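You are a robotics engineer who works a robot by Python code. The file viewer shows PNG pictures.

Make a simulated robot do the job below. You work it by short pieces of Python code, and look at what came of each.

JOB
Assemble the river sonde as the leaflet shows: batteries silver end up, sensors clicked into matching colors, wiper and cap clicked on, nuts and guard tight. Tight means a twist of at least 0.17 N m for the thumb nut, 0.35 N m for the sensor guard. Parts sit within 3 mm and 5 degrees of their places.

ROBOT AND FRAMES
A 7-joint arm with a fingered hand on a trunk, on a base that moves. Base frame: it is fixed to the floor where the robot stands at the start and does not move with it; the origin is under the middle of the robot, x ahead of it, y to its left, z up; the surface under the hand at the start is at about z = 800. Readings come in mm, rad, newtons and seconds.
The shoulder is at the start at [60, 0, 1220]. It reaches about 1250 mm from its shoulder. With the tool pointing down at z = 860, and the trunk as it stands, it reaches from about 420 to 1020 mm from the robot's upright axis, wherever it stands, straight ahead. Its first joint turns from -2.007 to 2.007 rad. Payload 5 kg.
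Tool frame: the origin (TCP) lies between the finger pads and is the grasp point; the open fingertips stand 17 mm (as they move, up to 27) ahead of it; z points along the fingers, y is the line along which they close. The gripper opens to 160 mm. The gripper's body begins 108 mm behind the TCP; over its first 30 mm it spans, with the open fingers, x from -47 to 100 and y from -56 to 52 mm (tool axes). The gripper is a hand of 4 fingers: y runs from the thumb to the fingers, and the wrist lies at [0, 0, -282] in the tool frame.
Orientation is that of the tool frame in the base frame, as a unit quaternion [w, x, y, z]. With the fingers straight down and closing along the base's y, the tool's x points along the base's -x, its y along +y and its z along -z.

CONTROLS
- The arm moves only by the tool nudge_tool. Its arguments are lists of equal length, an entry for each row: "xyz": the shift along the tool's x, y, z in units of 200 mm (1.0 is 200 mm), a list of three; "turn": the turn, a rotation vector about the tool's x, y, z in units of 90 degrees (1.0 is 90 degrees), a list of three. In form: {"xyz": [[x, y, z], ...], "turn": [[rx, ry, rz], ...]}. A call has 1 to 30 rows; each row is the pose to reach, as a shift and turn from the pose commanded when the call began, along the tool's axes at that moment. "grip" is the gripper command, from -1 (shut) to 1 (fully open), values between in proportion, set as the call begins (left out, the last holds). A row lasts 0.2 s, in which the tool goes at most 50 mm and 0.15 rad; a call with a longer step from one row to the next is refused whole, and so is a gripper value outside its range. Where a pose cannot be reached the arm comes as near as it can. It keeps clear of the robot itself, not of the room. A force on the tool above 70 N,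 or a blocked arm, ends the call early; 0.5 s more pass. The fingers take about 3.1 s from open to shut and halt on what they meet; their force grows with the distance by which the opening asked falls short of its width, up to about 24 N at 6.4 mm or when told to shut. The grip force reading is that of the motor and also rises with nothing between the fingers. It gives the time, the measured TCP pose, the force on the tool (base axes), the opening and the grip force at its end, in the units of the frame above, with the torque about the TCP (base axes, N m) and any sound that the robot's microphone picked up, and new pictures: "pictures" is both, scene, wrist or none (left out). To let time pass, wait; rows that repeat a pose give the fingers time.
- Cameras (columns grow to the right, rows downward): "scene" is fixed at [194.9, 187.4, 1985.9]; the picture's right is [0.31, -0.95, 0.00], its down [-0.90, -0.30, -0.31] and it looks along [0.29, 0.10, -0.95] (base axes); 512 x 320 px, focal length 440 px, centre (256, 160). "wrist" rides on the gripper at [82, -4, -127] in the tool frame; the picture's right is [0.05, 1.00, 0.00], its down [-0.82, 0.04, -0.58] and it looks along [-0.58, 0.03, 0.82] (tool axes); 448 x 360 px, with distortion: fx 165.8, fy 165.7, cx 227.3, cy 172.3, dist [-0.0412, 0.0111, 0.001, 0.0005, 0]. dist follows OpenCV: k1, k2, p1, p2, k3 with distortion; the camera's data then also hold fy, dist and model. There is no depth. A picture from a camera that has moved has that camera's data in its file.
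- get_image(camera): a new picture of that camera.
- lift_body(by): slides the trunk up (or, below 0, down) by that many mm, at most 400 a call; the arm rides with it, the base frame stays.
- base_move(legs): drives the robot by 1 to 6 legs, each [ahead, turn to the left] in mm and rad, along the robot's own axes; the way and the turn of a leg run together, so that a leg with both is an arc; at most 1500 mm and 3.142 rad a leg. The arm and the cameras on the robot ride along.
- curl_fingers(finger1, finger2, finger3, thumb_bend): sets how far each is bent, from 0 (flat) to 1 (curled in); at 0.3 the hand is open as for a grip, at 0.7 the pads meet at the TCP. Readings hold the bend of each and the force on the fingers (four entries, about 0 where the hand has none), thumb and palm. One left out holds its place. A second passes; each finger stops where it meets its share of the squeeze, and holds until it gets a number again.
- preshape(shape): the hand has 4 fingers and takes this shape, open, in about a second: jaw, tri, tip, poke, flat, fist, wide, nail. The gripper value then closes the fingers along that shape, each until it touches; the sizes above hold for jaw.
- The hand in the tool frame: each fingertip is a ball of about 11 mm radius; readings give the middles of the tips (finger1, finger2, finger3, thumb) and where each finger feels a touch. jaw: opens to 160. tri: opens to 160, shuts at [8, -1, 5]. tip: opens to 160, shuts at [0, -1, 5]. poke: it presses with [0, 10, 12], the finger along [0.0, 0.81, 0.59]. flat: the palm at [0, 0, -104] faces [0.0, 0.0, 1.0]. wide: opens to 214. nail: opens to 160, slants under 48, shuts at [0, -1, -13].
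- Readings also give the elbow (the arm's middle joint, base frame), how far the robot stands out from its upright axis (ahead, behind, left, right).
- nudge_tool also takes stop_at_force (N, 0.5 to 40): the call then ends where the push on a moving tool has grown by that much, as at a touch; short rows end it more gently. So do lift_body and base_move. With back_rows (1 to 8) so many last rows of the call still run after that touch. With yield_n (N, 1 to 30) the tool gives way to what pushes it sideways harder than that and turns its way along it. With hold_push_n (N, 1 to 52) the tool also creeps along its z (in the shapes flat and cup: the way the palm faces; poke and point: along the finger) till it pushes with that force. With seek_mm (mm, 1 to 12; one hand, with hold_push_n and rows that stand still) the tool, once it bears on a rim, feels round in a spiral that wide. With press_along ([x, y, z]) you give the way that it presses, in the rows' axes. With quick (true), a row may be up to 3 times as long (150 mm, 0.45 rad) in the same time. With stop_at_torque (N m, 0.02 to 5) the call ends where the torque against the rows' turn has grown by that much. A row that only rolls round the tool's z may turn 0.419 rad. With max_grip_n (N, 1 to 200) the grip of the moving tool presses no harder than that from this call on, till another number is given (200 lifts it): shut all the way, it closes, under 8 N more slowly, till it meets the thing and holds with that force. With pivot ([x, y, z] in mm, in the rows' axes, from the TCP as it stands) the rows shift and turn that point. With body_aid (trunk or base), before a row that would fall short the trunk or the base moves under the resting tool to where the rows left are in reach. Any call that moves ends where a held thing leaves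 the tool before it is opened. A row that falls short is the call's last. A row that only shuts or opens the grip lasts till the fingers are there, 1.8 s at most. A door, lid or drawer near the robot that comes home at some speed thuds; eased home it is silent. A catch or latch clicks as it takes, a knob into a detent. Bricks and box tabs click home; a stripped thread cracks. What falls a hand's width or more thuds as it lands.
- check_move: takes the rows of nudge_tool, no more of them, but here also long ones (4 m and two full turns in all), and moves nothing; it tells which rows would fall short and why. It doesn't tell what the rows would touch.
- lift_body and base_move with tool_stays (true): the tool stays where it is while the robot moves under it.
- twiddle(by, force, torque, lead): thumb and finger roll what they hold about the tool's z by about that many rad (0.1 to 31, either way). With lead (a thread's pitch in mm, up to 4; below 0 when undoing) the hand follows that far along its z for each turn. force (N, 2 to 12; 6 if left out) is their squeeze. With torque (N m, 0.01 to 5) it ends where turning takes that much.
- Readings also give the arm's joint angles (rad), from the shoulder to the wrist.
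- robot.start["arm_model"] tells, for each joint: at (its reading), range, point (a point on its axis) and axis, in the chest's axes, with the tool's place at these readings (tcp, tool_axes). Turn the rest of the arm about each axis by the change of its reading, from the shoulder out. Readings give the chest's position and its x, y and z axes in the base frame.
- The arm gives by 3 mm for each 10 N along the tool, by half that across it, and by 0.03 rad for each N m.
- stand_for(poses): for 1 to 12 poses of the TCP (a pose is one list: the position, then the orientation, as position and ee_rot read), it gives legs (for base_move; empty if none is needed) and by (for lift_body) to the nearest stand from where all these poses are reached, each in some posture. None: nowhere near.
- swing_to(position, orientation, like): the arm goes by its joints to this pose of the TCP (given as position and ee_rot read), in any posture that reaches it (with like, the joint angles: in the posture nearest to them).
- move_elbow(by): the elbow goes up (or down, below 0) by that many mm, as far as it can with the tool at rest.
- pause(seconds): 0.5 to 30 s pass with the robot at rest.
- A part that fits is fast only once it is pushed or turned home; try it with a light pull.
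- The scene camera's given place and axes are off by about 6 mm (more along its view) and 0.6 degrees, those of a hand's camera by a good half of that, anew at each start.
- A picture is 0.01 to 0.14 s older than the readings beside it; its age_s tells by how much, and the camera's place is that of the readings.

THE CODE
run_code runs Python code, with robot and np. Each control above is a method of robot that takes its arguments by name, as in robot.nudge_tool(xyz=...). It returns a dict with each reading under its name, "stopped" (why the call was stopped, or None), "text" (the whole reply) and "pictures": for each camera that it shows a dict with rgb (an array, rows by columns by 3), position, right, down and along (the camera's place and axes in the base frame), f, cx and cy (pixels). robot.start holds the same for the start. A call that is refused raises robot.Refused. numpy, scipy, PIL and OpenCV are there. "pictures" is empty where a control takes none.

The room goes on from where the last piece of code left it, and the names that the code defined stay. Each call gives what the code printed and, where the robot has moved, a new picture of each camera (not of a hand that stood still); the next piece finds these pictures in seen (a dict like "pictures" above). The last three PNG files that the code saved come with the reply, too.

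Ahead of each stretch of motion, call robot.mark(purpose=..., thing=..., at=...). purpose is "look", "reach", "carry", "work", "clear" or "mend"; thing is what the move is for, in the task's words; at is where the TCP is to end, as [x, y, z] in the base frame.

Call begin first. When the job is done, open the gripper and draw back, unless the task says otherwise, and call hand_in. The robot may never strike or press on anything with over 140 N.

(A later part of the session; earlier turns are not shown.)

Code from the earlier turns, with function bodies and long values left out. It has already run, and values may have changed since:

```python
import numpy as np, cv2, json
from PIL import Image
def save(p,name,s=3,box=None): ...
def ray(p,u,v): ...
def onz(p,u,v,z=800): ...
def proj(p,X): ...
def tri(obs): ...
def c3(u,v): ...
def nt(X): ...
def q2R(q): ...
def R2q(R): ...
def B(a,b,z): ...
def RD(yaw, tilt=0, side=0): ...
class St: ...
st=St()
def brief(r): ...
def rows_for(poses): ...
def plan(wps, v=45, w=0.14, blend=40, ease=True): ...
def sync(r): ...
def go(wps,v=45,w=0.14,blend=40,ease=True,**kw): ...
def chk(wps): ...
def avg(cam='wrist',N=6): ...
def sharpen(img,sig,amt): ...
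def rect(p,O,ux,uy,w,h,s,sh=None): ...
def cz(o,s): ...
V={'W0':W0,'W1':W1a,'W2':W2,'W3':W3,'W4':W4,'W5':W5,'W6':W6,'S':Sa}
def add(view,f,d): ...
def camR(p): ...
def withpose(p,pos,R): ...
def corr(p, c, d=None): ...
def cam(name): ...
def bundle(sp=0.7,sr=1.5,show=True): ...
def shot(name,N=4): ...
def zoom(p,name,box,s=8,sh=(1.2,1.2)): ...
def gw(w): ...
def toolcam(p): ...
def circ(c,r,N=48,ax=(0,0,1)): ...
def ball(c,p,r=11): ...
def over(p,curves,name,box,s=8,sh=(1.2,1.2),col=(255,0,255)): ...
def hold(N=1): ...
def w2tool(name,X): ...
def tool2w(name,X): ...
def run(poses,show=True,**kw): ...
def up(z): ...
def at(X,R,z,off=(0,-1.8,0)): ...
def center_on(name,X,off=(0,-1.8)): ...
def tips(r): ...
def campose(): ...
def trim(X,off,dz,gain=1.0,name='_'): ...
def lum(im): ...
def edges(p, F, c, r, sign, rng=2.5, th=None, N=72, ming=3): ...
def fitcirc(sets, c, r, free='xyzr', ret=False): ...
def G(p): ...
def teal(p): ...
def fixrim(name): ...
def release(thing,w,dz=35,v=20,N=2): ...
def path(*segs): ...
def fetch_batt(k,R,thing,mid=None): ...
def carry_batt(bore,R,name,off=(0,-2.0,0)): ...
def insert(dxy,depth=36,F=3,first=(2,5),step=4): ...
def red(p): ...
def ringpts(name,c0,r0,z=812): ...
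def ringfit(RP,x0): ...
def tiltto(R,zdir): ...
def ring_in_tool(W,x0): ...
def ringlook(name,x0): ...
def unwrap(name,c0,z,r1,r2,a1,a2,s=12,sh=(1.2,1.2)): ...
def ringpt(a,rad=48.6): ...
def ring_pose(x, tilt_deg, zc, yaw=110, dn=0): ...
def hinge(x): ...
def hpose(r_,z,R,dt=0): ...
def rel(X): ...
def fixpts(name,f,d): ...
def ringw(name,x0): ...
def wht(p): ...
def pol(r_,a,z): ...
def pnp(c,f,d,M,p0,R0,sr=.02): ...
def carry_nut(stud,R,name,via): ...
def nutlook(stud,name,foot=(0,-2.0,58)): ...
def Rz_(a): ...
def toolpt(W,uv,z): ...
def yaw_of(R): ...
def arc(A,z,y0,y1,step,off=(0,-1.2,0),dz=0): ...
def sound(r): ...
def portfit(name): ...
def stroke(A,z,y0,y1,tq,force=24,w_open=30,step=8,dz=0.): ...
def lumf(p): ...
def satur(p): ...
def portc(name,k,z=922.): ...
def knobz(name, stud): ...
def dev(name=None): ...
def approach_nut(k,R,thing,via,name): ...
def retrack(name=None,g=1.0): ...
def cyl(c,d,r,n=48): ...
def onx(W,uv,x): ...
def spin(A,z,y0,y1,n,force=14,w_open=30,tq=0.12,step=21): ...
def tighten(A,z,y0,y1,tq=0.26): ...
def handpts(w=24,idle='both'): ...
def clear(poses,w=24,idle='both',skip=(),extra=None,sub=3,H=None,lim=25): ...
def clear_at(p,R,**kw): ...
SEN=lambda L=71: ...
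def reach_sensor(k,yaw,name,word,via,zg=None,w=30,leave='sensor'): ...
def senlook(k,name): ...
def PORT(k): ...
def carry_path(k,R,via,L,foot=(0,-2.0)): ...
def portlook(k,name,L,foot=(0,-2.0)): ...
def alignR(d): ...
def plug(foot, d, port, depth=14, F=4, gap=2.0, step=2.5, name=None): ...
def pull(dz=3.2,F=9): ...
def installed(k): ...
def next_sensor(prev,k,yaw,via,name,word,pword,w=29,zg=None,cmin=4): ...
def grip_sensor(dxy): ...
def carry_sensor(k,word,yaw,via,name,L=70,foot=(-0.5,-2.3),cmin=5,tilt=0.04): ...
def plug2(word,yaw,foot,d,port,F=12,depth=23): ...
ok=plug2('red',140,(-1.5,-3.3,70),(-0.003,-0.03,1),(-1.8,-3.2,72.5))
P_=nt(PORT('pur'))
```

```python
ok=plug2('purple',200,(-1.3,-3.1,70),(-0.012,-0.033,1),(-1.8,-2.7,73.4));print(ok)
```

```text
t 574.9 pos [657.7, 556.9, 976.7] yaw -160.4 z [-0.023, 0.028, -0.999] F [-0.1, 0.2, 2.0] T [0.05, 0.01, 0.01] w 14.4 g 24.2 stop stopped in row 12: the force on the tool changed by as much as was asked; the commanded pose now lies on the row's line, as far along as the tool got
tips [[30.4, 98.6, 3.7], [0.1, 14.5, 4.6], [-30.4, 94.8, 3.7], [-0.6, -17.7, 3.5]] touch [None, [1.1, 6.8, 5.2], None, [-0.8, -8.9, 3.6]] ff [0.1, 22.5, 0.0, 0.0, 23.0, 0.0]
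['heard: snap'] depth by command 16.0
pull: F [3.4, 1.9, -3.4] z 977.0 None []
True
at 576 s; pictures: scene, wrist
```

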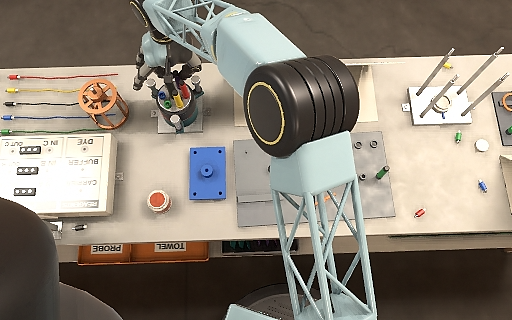

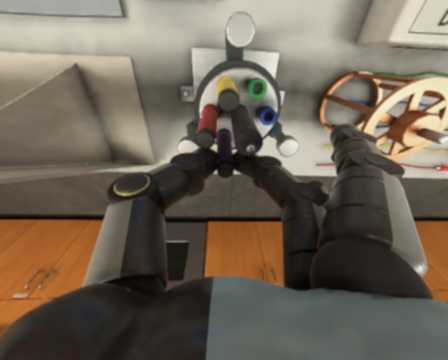

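```python
next_sensor('pur','wht',135,[(up(1042),None),(B(640,215,1042),RD(175))],'W79','white','purple',w=27,cmin=2)
```

```text
22
clear {'post': (10.2, 1, [0, 22, 6]), 'pin': (14.7, 3, [0, 22, 6]), 'red': (9.6, 2, [0, -26, 4])}
t 582.2 pos [578.9, 48.4, 879.5] yaw 135.0 z [-0.004, 0.002, -1.0] F [-0.4, 0.0, -0.5] T [0.02, -0.02, 0.01] w 27.4 g 0.1 stop None
tips [[30.3, 125.2, -14.4], [0.2, 24.0, 5.7], [-29.8, 125.1, -15.6], [0.4, -25.9, 3.8]] touch None ff [0.1, 0.0, 0.0, 0.0, 0.1, 0.1]
top in tool [  0.8  -0.1 -10.2]
dev [ 0.1 -1.3 -0. ]
at 582 s; pictures: scene, wrist, b.png
```

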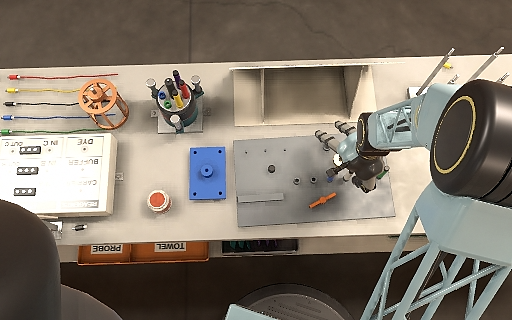

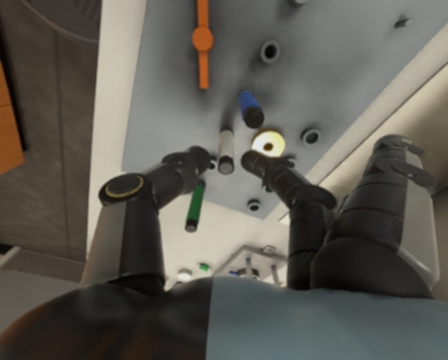

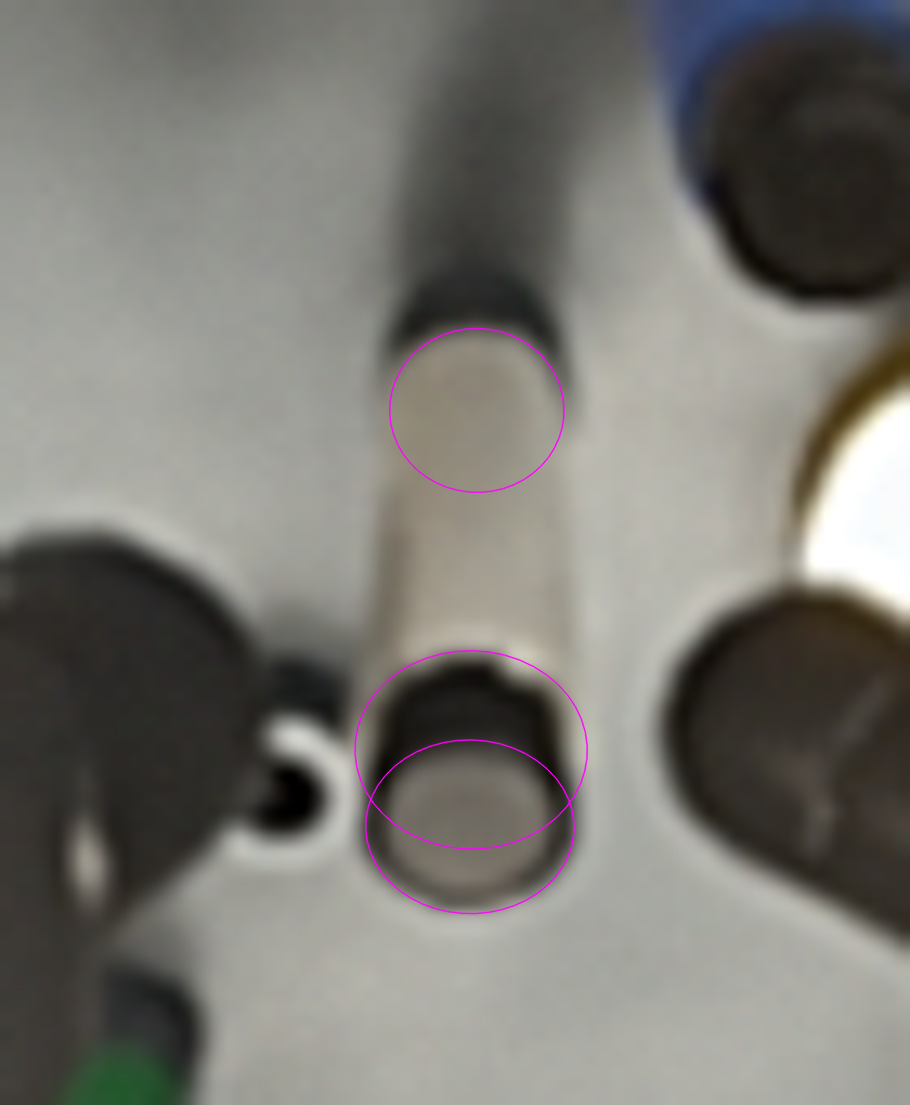

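```python
r=grip_sensor((0.9,0.6))
P_=nt(PORT('wht'))
carry_sensor('wht','white',80,[(B(640,200,1090),RD(115)),(B(P_[0],P_[1],1090),None)],'W80',L=71,tilt=0.033,foot=(-1.0,-2.9))
```

```text
t 583.6 pos [578.9, 50.3, 878.6] yaw 135.0 z [-0.003, 0.003, -1.0] F [-0.6, 0.6, 1.2] T [0.02, -0.01, -0.01] w 13.6 g 23.9 stop None
tips [[30.4, 115.8, -8.4], [0.0, 16.0, 4.5], [-29.7, 116.2, -8.2], [0.2, -16.6, 2.7]] touch [None, [-0.1, 8.4, 5.0], None, [0.7, -6.9, 3.2]] ff [0.1, 20.6, 0.0, 0.0, 20.3, 0.0]
27
clear {'post': (7.1, 27, [0, -21, 4]), 'pin': (13.6, 27, [0, -21, 4]), 'pur': (11.4, 27, [0, 16, 6])}
t 589.4 pos [645.6, 586.5, 995.7] yaw 80.2 z [0.029, -0.004, -1.0] F [0.7, 0.0, 0.4] T [0.0, 0.03, -0.01] w 13.6 g 23.9 stop None
tips [[30.3, 98.3, 4.8], [-0.7, 14.7, 4.2], [-30.2, 98.1, 3.3], [0.2, -16.6, 2.7]] touch [None, [0.4, 7.8, 4.6], None, [0.9, -7.4, 4.1]] ff [0.0, 20.2, 0.1, 0.0, 20.2, 0.0]
port in tool [ 1.  -3.2 74.1]
dev [-0.1 -1.4 -1.1]
at 589 s; pictures: scene, wrist, b.png, a.png
```

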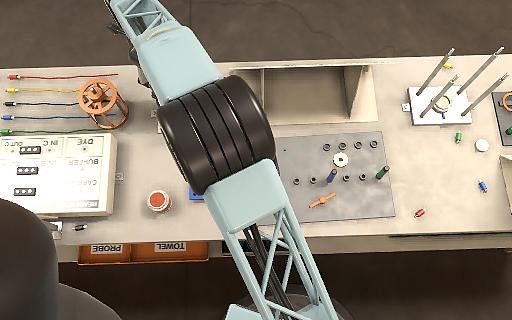

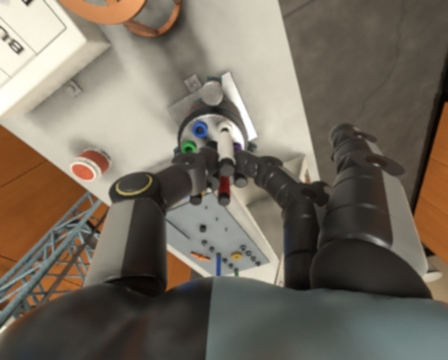

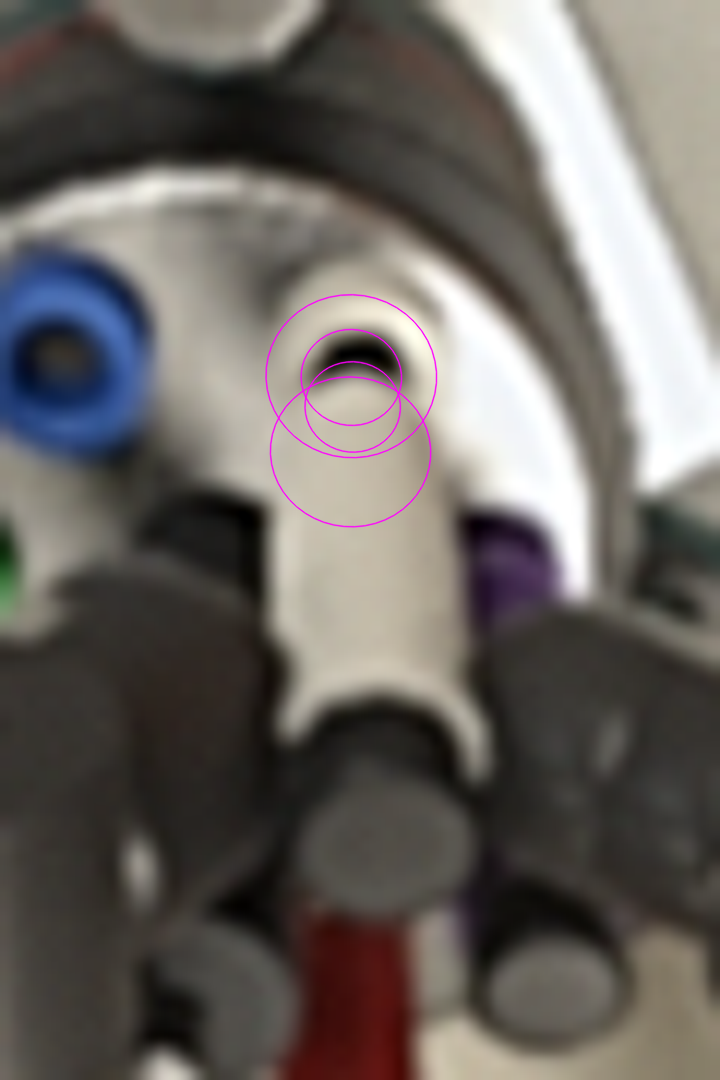

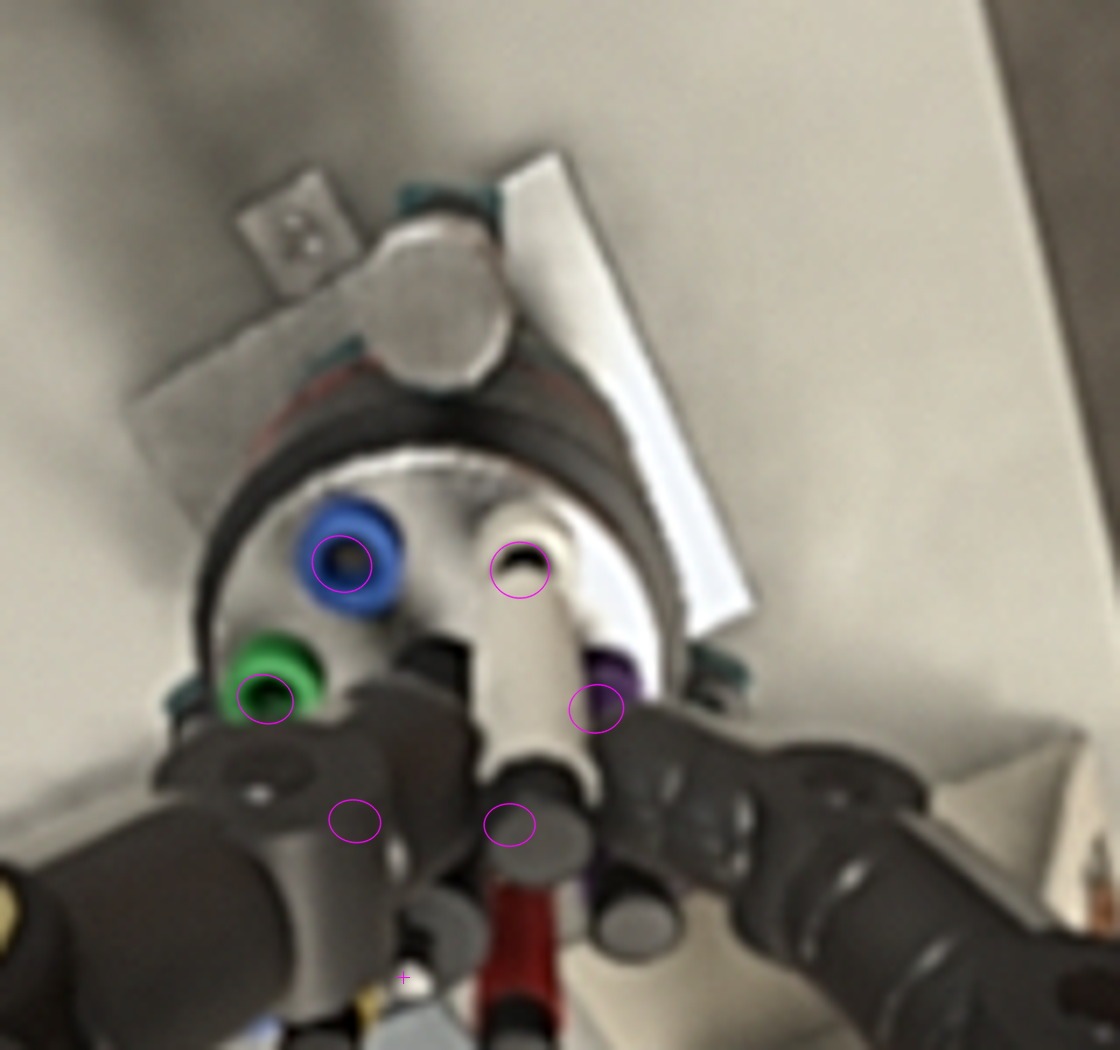

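```python
ok=plug2('white',80,(0.1,-2.4,71),(0,-0.036,1),(1.0,-2.5,74.1));print(ok)
```

```text
t 592.0 pos [646.3, 587.3, 976.4] yaw 80.1 z [0.031, -0.006, -1.0] F [-1.7, -2.8, 11.1] T [-0.05, 0.02, -0.03] w 14.1 g 24.0 stop None
tips [[30.3, 98.3, 4.8], [-0.7, 14.7, 4.2], [-30.2, 98.1, 3.3], [0.2, -16.6, 2.7]] touch [None, [-0.7, 8.2, 4.7], None, [1.4, -7.1, 3.3]] ff [0.0, 23.6, 0.1, 0.0, 24.6, 0.0]
['heard: snap'] depth by command 22.0
pull: F [0.3, -1.6, -0.1] z 976.9 None []
True
at 593 s; pictures: scene, wrist
```

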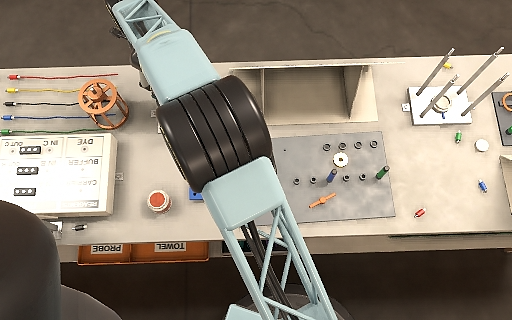

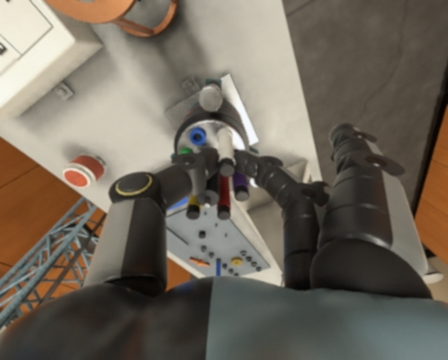

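```python
r=pull(2.2)
if r['ft_force'][2]<-2:
    next_sensor('wht','blu',140,[(up(1045),None),(B(640,255,1045),RD(125))],'W81','blue','white',w=27,cmin=2)
```

```text
pull: F [0.7, -2.0, -3.3] z 977.4 None []
23
clear {'post': (9.3, 1, [0, -26, 4]), 'pin': (15.2, 3, [0, -26, 4]), 'pur': (12.6, 1, [0, 22, 6]), 'rib1': (11.1, 14, [-30, 124, -14])}
t 599.9 pos [561.0, 90.9, 878.6] yaw 139.7 z [0.003, 0.001, -1.0] F [0.1, -0.5, 0.4] T [0.0, -0.02, -0.03] w 26.8 g 0.0 stop None
tips [[30.5, 125.1, -15.0], [0.6, 24.1, 6.1], [-30.6, 125.5, -15.2], [0.1, -26.6, 3.9]] touch None ff [0.0, 0.0, 0.0, 0.1, 0.0, 0.0]
top in tool [  1.6   0.6 -10.1]
dev [ 0.2 -2.  -0.4]
at 600 s; pictures: scene, wrist, b.png
```

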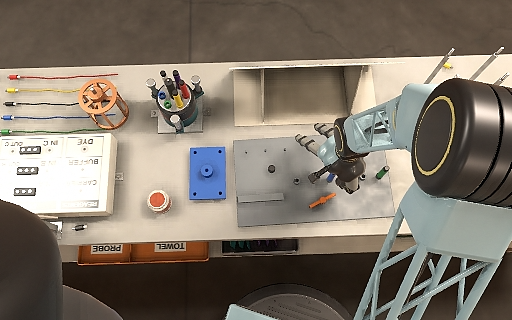

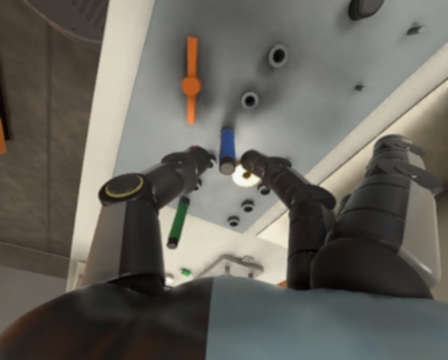

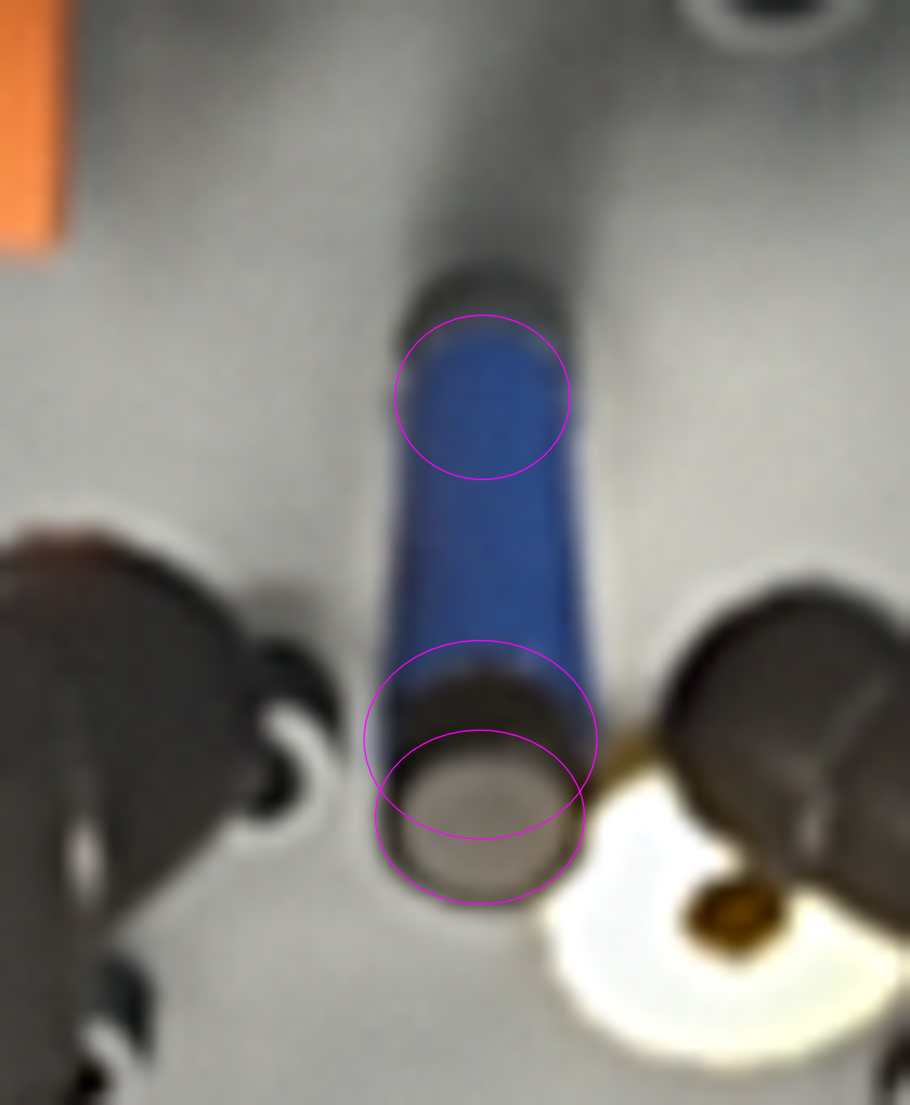

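```python
retrack('W81',0.5)
r=grip_sensor((1.2,1.4))
P_=nt(PORT('blu'))
carry_sensor('blu','blue',140,[(B(630,230,1045),None),(B(P_[0]-35,P_[1]+25,1050),None)],'W82',L=71,tilt=0.034,foot=(-0.7,-2.7))
```

```text
dev [ 0.2 -2.  -0.4]
rot dev [0.07, -0.15, -0.35]
t 601.3 pos [561.3, 92.7, 877.9] yaw 139.7 z [0.004, 0.0, -1.0] F [0.5, -1.4, 0.2] T [0.04, 0.0, -0.02] w 12.2 g 23.9 stop None
tips [[29.9, 115.5, -7.8], [0.2, 16.6, 5.9], [-30.8, 116.6, -7.7], [0.5, -15.7, 2.9]] touch [None, [0.2, 9.4, 4.8], None, [0.6, -7.2, 3.7]] ff [0.1, 21.7, 0.0, 0.1, 21.3, 0.0]
25
clear {'post': (6.8, 25, [0, -21, 4]), 'pin': (13.3, 22, [0, -21, 4]), 'wht': (11.1, 25, [0, 16, 6])}
t 606.7 pos [611.5, 594.4, 996.4] yaw 139.9 z [0.021, 0.029, -0.999] F [-0.3, 0.2, -0.4] T [0.02, -0.01, 0.01] w 12.2 g 24.1 stop None
tips [[30.2, 94.9, 4.9], [0.2, 16.6, 5.9], [-29.1, 94.4, 4.9], [0.5, -15.7, 2.9]] touch [None, [-0.1, 8.1, 4.9], None, [-0.4, -6.9, 4.3]] ff [0.1, 21.7, 0.0, 0.0, 21.7, 0.1]
port in tool [-1.5 -2.4 74. ]
dev [-1.   0.8 -0.9]
at 607 s; pictures: scene, wrist, b.png, a.png
```

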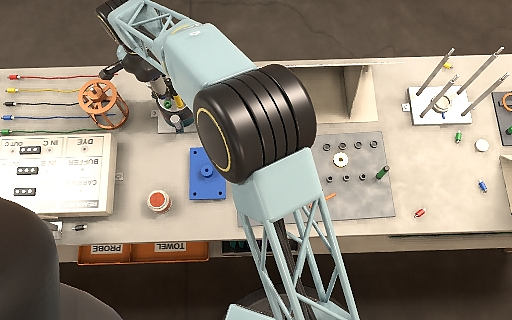

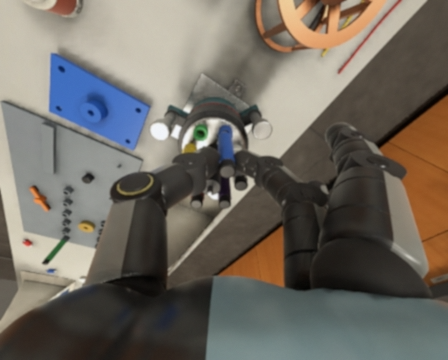

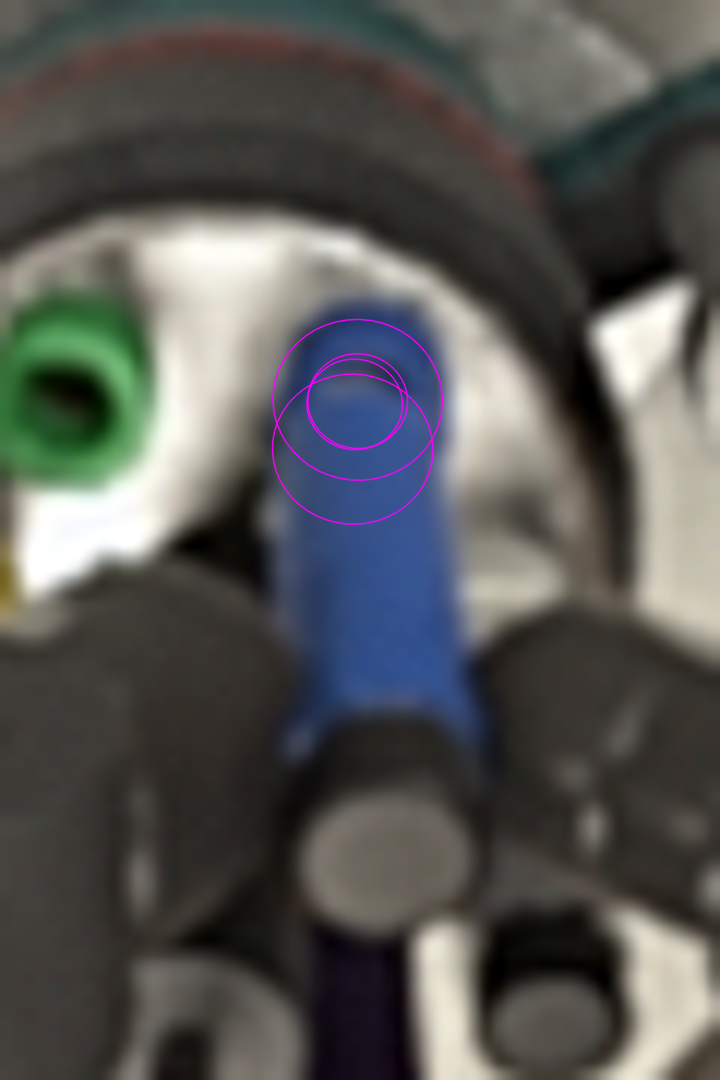

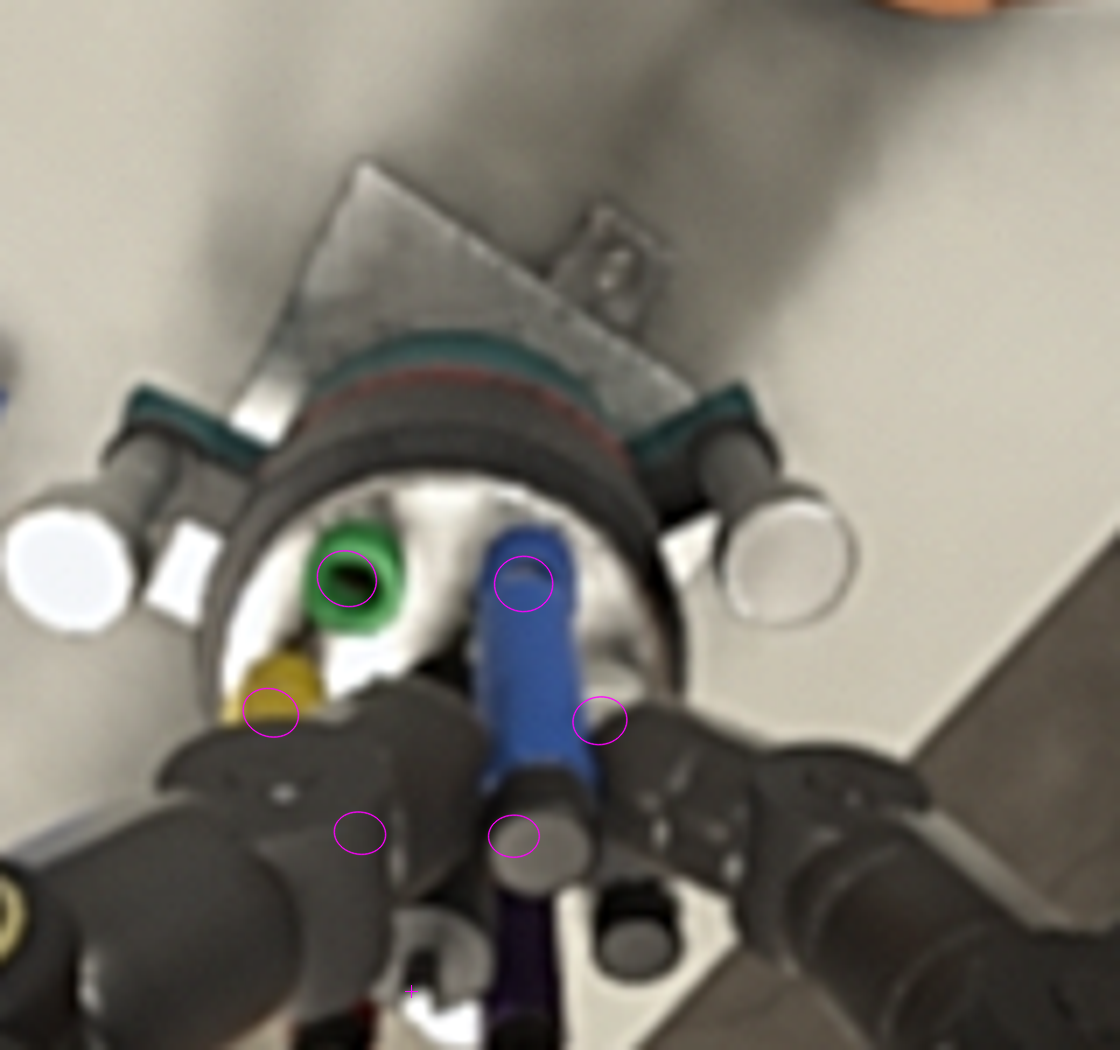

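```python
def plug2(word,yaw,foot,d,port,F=12,depth=23):
    foot=np.array(foot,float);port=np.array(port,float)
    P=st.p+st.R.apply(port);R=RD(yaw)*alignR(d)
    pose=lambda h:(P+[0,0,h]-R.apply(foot),R)
    hs=[2,0,-3,-6.5,-10,-13]+list(-np.arange(14.5,depth+.1,1.5))
    robot.mark(purpose='work',thing=word+' sensor',at=pose(-15)[0].tolist())
    r=run([pose(h) for h in hs],stop_at_force=F);tips(r);s=sound(r);print(s,'depth by command %.1f'%(pose(0)[0][2]-st.p[2]))
    if any('snap' in x for x in s):
        r=pull(float(np.clip(0.45*(r['ft_force'][2]+5),2.5,7.5)),F=r['ft_force'][2]+8);return True
    return False
ok=plug2('blue',140,(-1.3,-2.2,70.5),(-0.002,-0.037,1),(-1.9,-1.6,74));print(ok)
```

```text
t 608.5 pos [612.4, 593.3, 988.8] yaw 139.9 z [0.021, 0.029, -0.999] F [0.6, -0.9, 2.8] T [-0.01, -0.02, 0.0] w 12.3 g 24.6 stop stopped in row 7: the force on the tool changed by as much as was asked; the commanded pose now lies on the row's line, as far along as the tool got
tips [[30.2, 94.9, 4.9], [0.2, 16.6, 5.9], [-29.1, 94.4, 4.9], [0.5, -15.7, 2.9]] touch [None, [0.1, 9.5, 5.2], None, [0.4, -7.6, 4.3]] ff [0.1, 23.4, 0.1, 0.0, 23.3, 0.1]
[] depth by command 4.8
False
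at 609 s; pictures: scene, wrist
```

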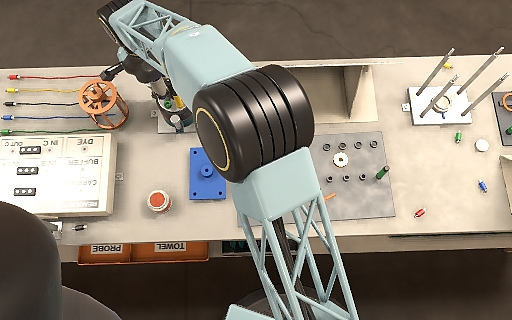

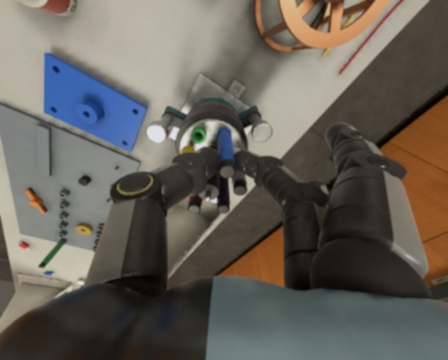

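```python
portlook('blu','W83',67,(-1.3,-2.2))
zoom(V['W83'],'c.png',(205,115,245,155),24)
```

```text
port in tool [-2.8 -4.2 66.1]
dev [-1.4  2.1 -0.4]
at 609 s; pictures: b.png, a.png, c.png
```

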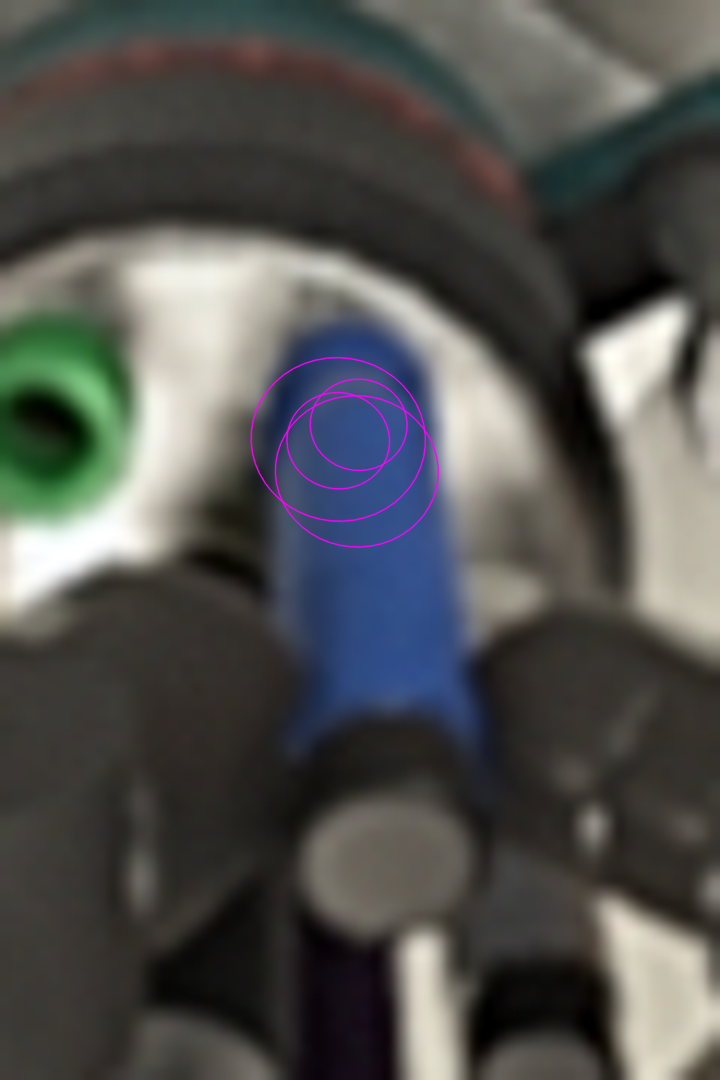

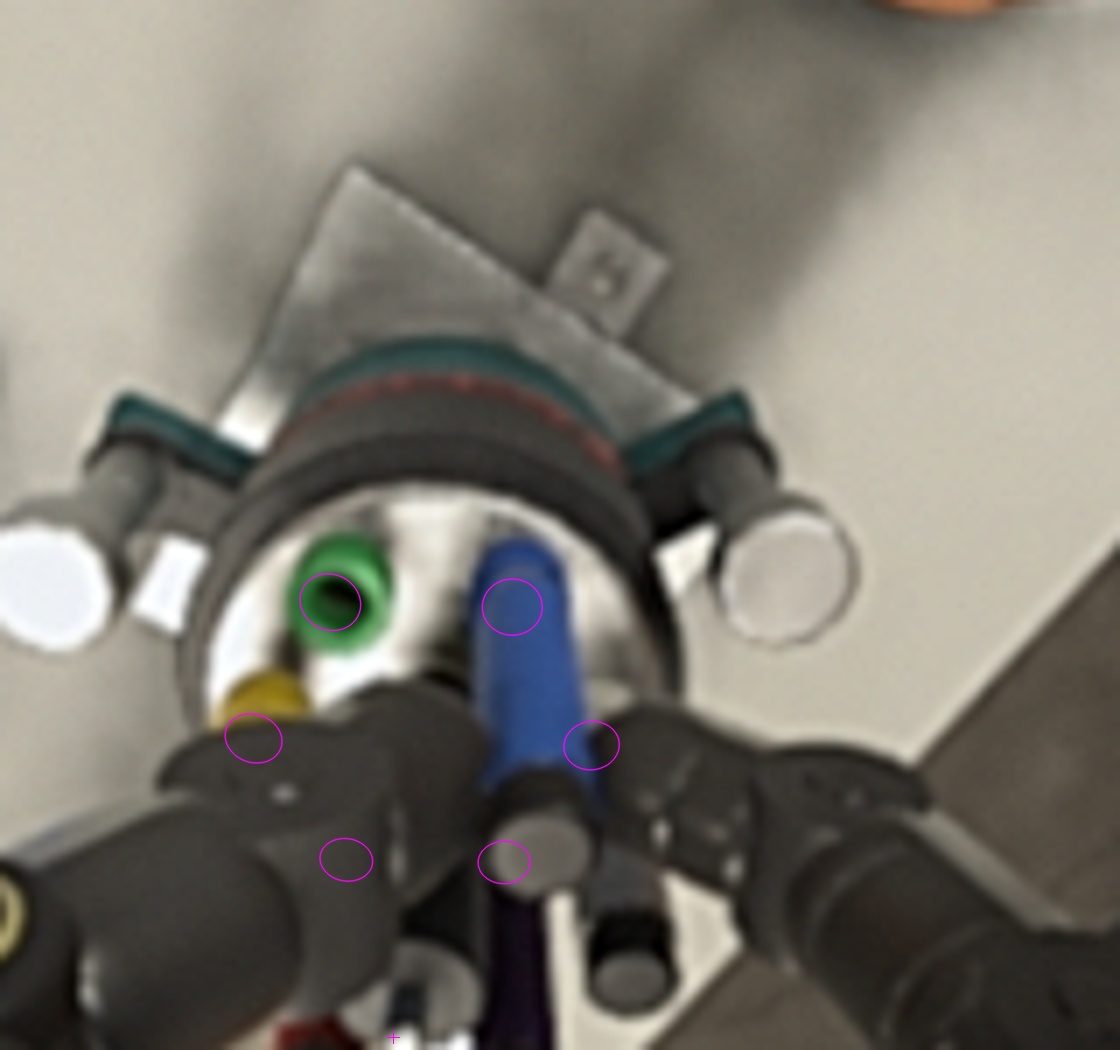

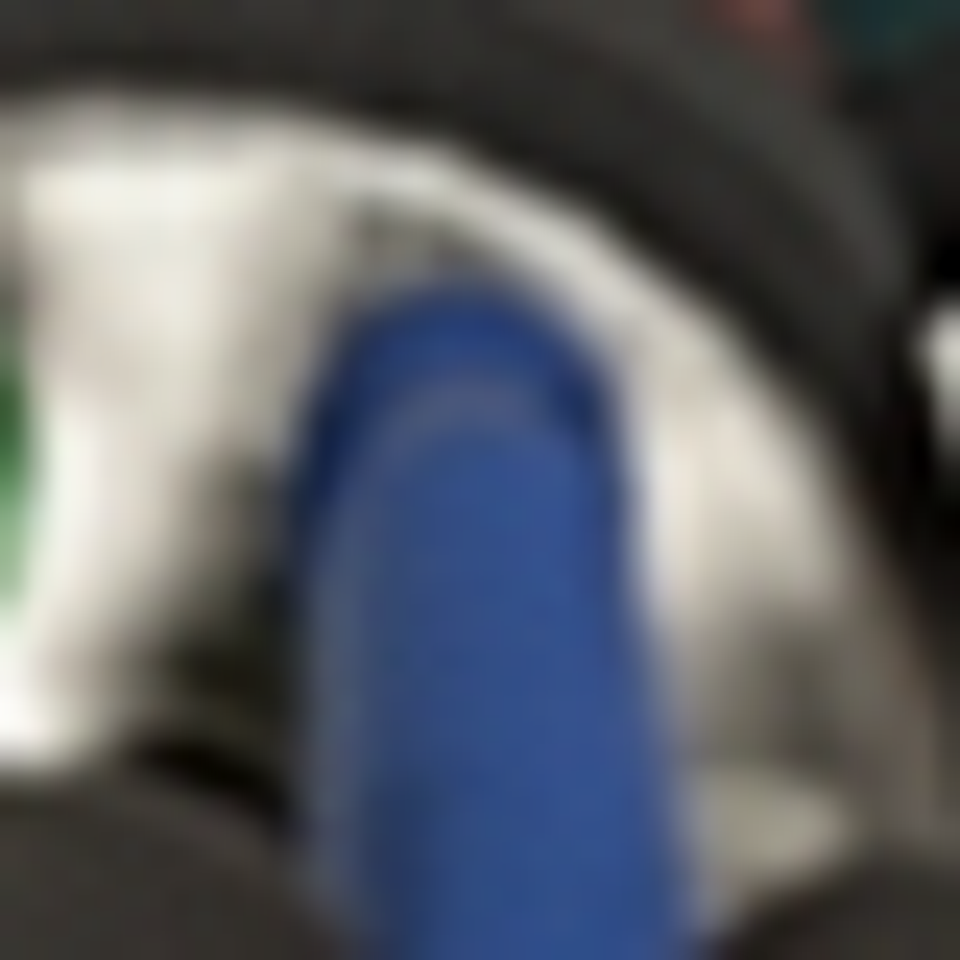

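```python
def repress(dxy,F=12,depth=20):
    p=st.p+st.R.apply([dxy[0],dxy[1],0]);R=st.R
    ps=[(st.p+[0,0,2.5],R),(p+[0,0,2.5],R)]+[(p-[0,0,z],R) for z in [0,2.5,5.5,8.5]+list(np.arange(10.5,depth+.1,1.5))]
    r=run(ps,stop_at_force=F);tips(r);s=sound(r);print(s,'sank %.1f'%(p[2]-st.p[2]))
    if any('snap' in x for x in s):
        r=pull(float(np.clip(0.45*(r['ft_force'][2]+5),2.5,7.5)),F=r['ft_force'][2]+8);return True
    return False
print(repress((-1.3,-0.9)))
```

```text
t 610.4 pos [613.8, 591.6, 987.6] yaw 140.0 z [0.019, 0.029, -0.999] F [-0.1, 0.3, 0.2] T [0.02, -0.02, 0.03] w 12.2 g 24.3 stop stopped in row 7: the force on the tool changed by as much as was asked; the commanded pose now lies on the row's line, as far along as the tool got
tips [[30.2, 94.9, 4.9], [0.2, 16.6, 5.9], [-29.1, 94.4, 4.9], [0.5, -15.7, 2.9]] touch [None, [0.1, 8.7, 5.2], None, [-0.1, -6.5, 4.2]] ff [0.1, 23.0, 0.0, 0.0, 22.9, 0.0]
[] sank 1.2
False
at 610 s; pictures: scene, wrist
```

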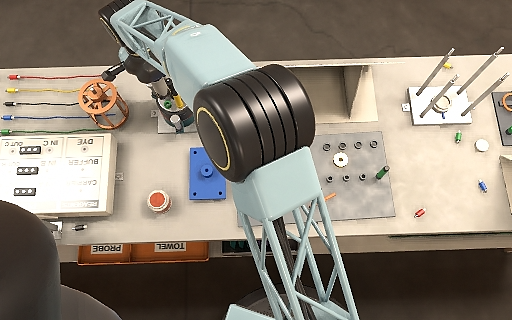

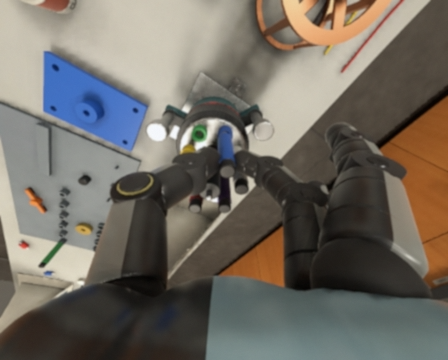

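```python
W=shot('W84',10);dev('W84')
def tile(names,box,s,file,sh=(1.0,1.5)):
    ims=[]
    for k in names:
        im=np.array(Image.fromarray(sharpen(V[k]['rgb'],*sh)).crop(box).resize(((box[2]-box[0])*s,(box[3]-box[1])*s),Image.BICUBIC)).copy()
        for u in range(box[0]+(-box[0])%5,box[2],5): cv2.line(im,(int((u-box[0]+.5)*s),0),(int((u-box[0]+.5)*s),10),(255,0,255),1)
        for v in range(box[1]+(-box[1])%5,box[3],5): cv2.line(im,(0,int((v-box[1]+.5)*s)),(10,int((v-box[1]+.5)*s)),(255,0,255),1)
        ims.append(im)
    Image.fromarray(np.hstack(ims)).save(file)
tile(['W80','W82','W83','W84'],(210,118,240,182),15,'a.png')
s=w2tool('W84',PORT('blu'));print(s)
over(cam('W84'),[circ(PORT('grn'),5.3),circ(PORT('grn'),9),circ(PORT('blu'),9),circ(PORT('blu')-[0,0,12.5],9),circ(PORT('grn')-[0,0,12.5],9),circ(PORT('blu')+[0,0,12],8)],'b.png',(185,115,245,155),22)
```

```text
dev [-1.8  0.9 -0.1]
[-1.  -1.2 65.5]
at 610 s; pictures: a.png, b.png
```

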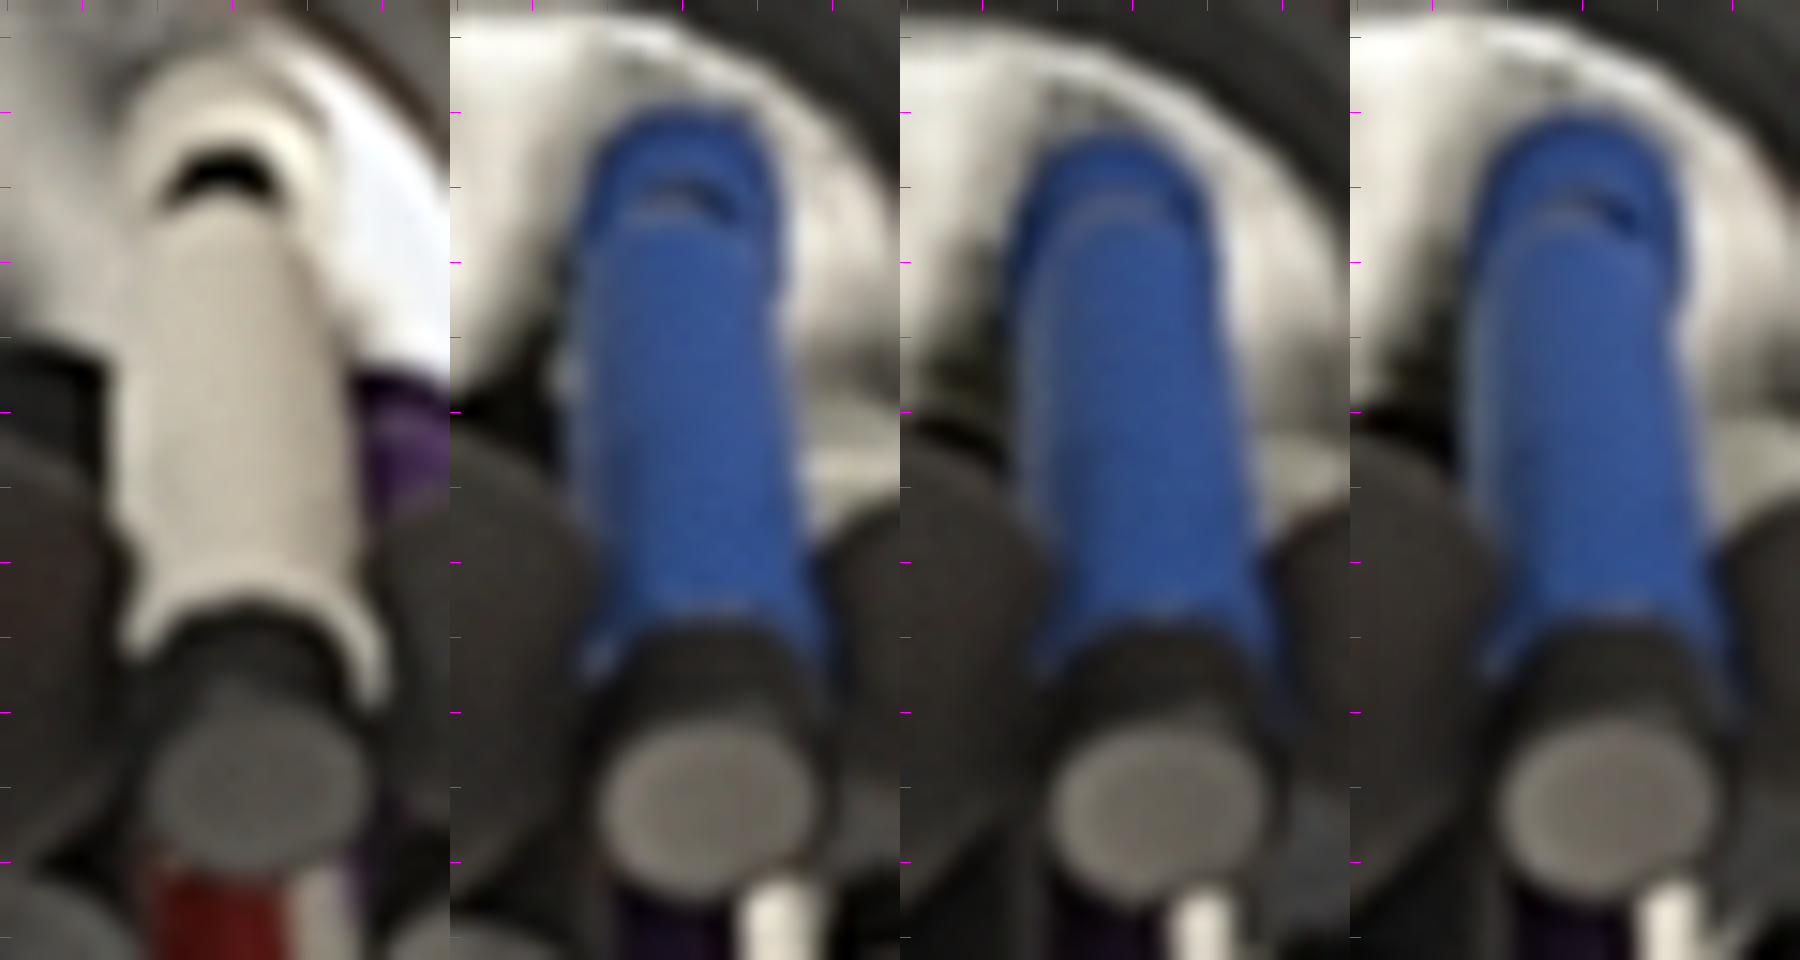

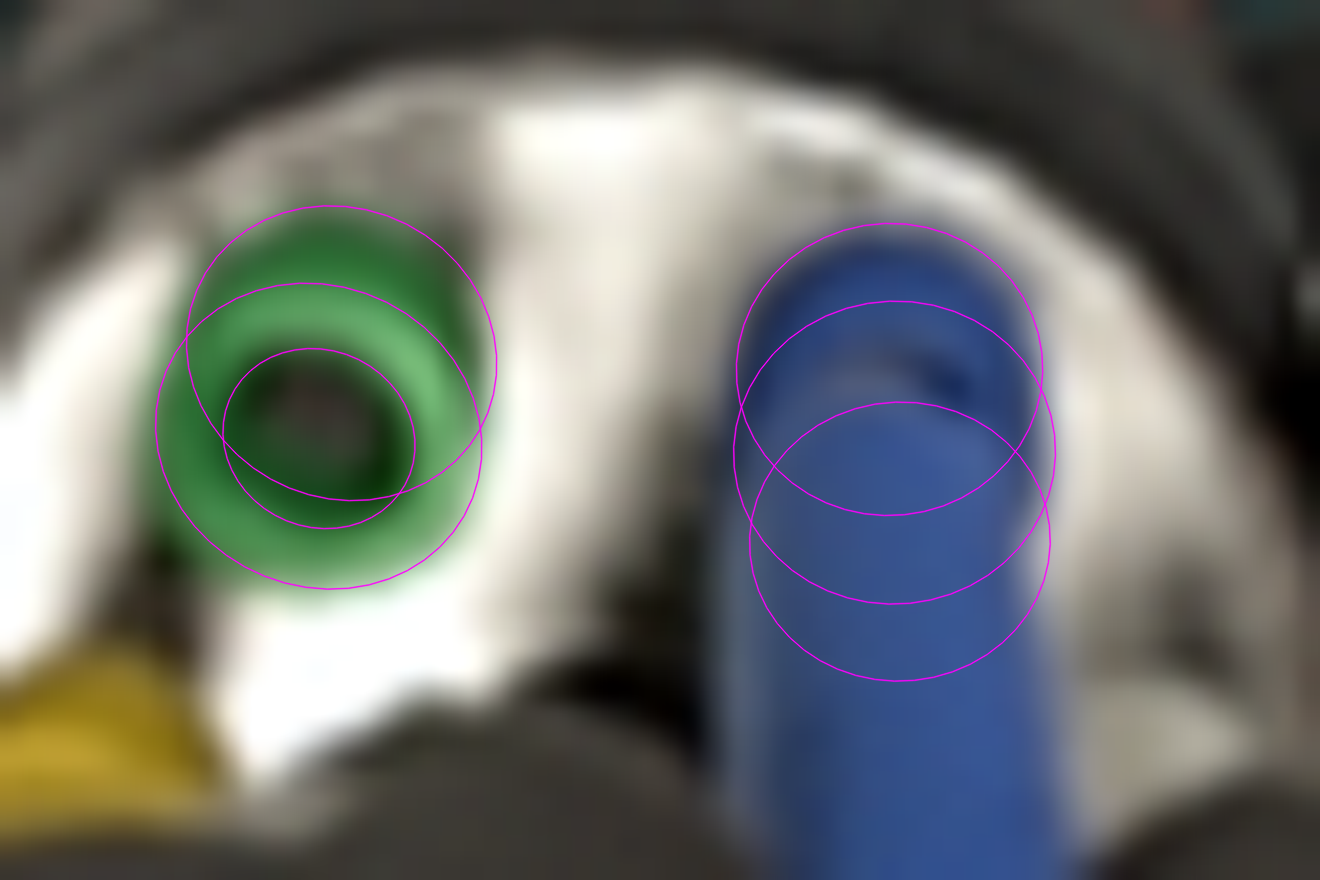

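```python
def repress(dxy,F=12,depth=20,lift=0.8):
    p=st.p+st.R.apply([dxy[0],dxy[1],0]);R=st.R
    ps=[(p+[0,0,lift],R),(p,R)]+[(p-[0,0,z],R) for z in [1.5,3,5.5,8.5]+list(np.arange(10.5,depth+.1,1.5))]
    r=run(ps,stop_at_force=F);tips(r);s=sound(r);print(s,'sank %.1f'%(p[2]-st.p[2]))
    if any('snap' in x for x in s):
        r=pull(float(np.clip(0.45*(r['ft_force'][2]+5),2.5,7.5)),F=r['ft_force'][2]+8);return True
    return False
print(repress((0.7,1.0)))
W=shot('W85',6);tile(['W83','W84','W85'],(210,118,240,182),15,'a.png')
```

```text
t 613.4 pos [614.9, 591.9, 976.8] yaw 140.0 z [0.021, 0.029, -0.999] F [0.0, -3.5, 3.5] T [0.0, 0.01, 0.0] w 12.2 g 23.7 stop stopped in row 12: the force on the tool changed by as much as was asked; the commanded pose now lies on the row's line, as far along as the tool got
tips [[30.2, 94.9, 4.9], [0.2, 16.6, 5.9], [-29.1, 94.4, 4.9], [0.5, -15.7, 2.9]] touch [None, [0.3, 9.3, 5.3], None, [0.1, -7.4, 3.4]] ff [0.0, 22.5, 0.0, 0.0, 24.0, 0.0]
['heard: snap'] sank 10.8
pull: F [0.0, -0.7, -3.6] z 977.2 None []
True
at 614 s; pictures: scene, wrist, a.png
```

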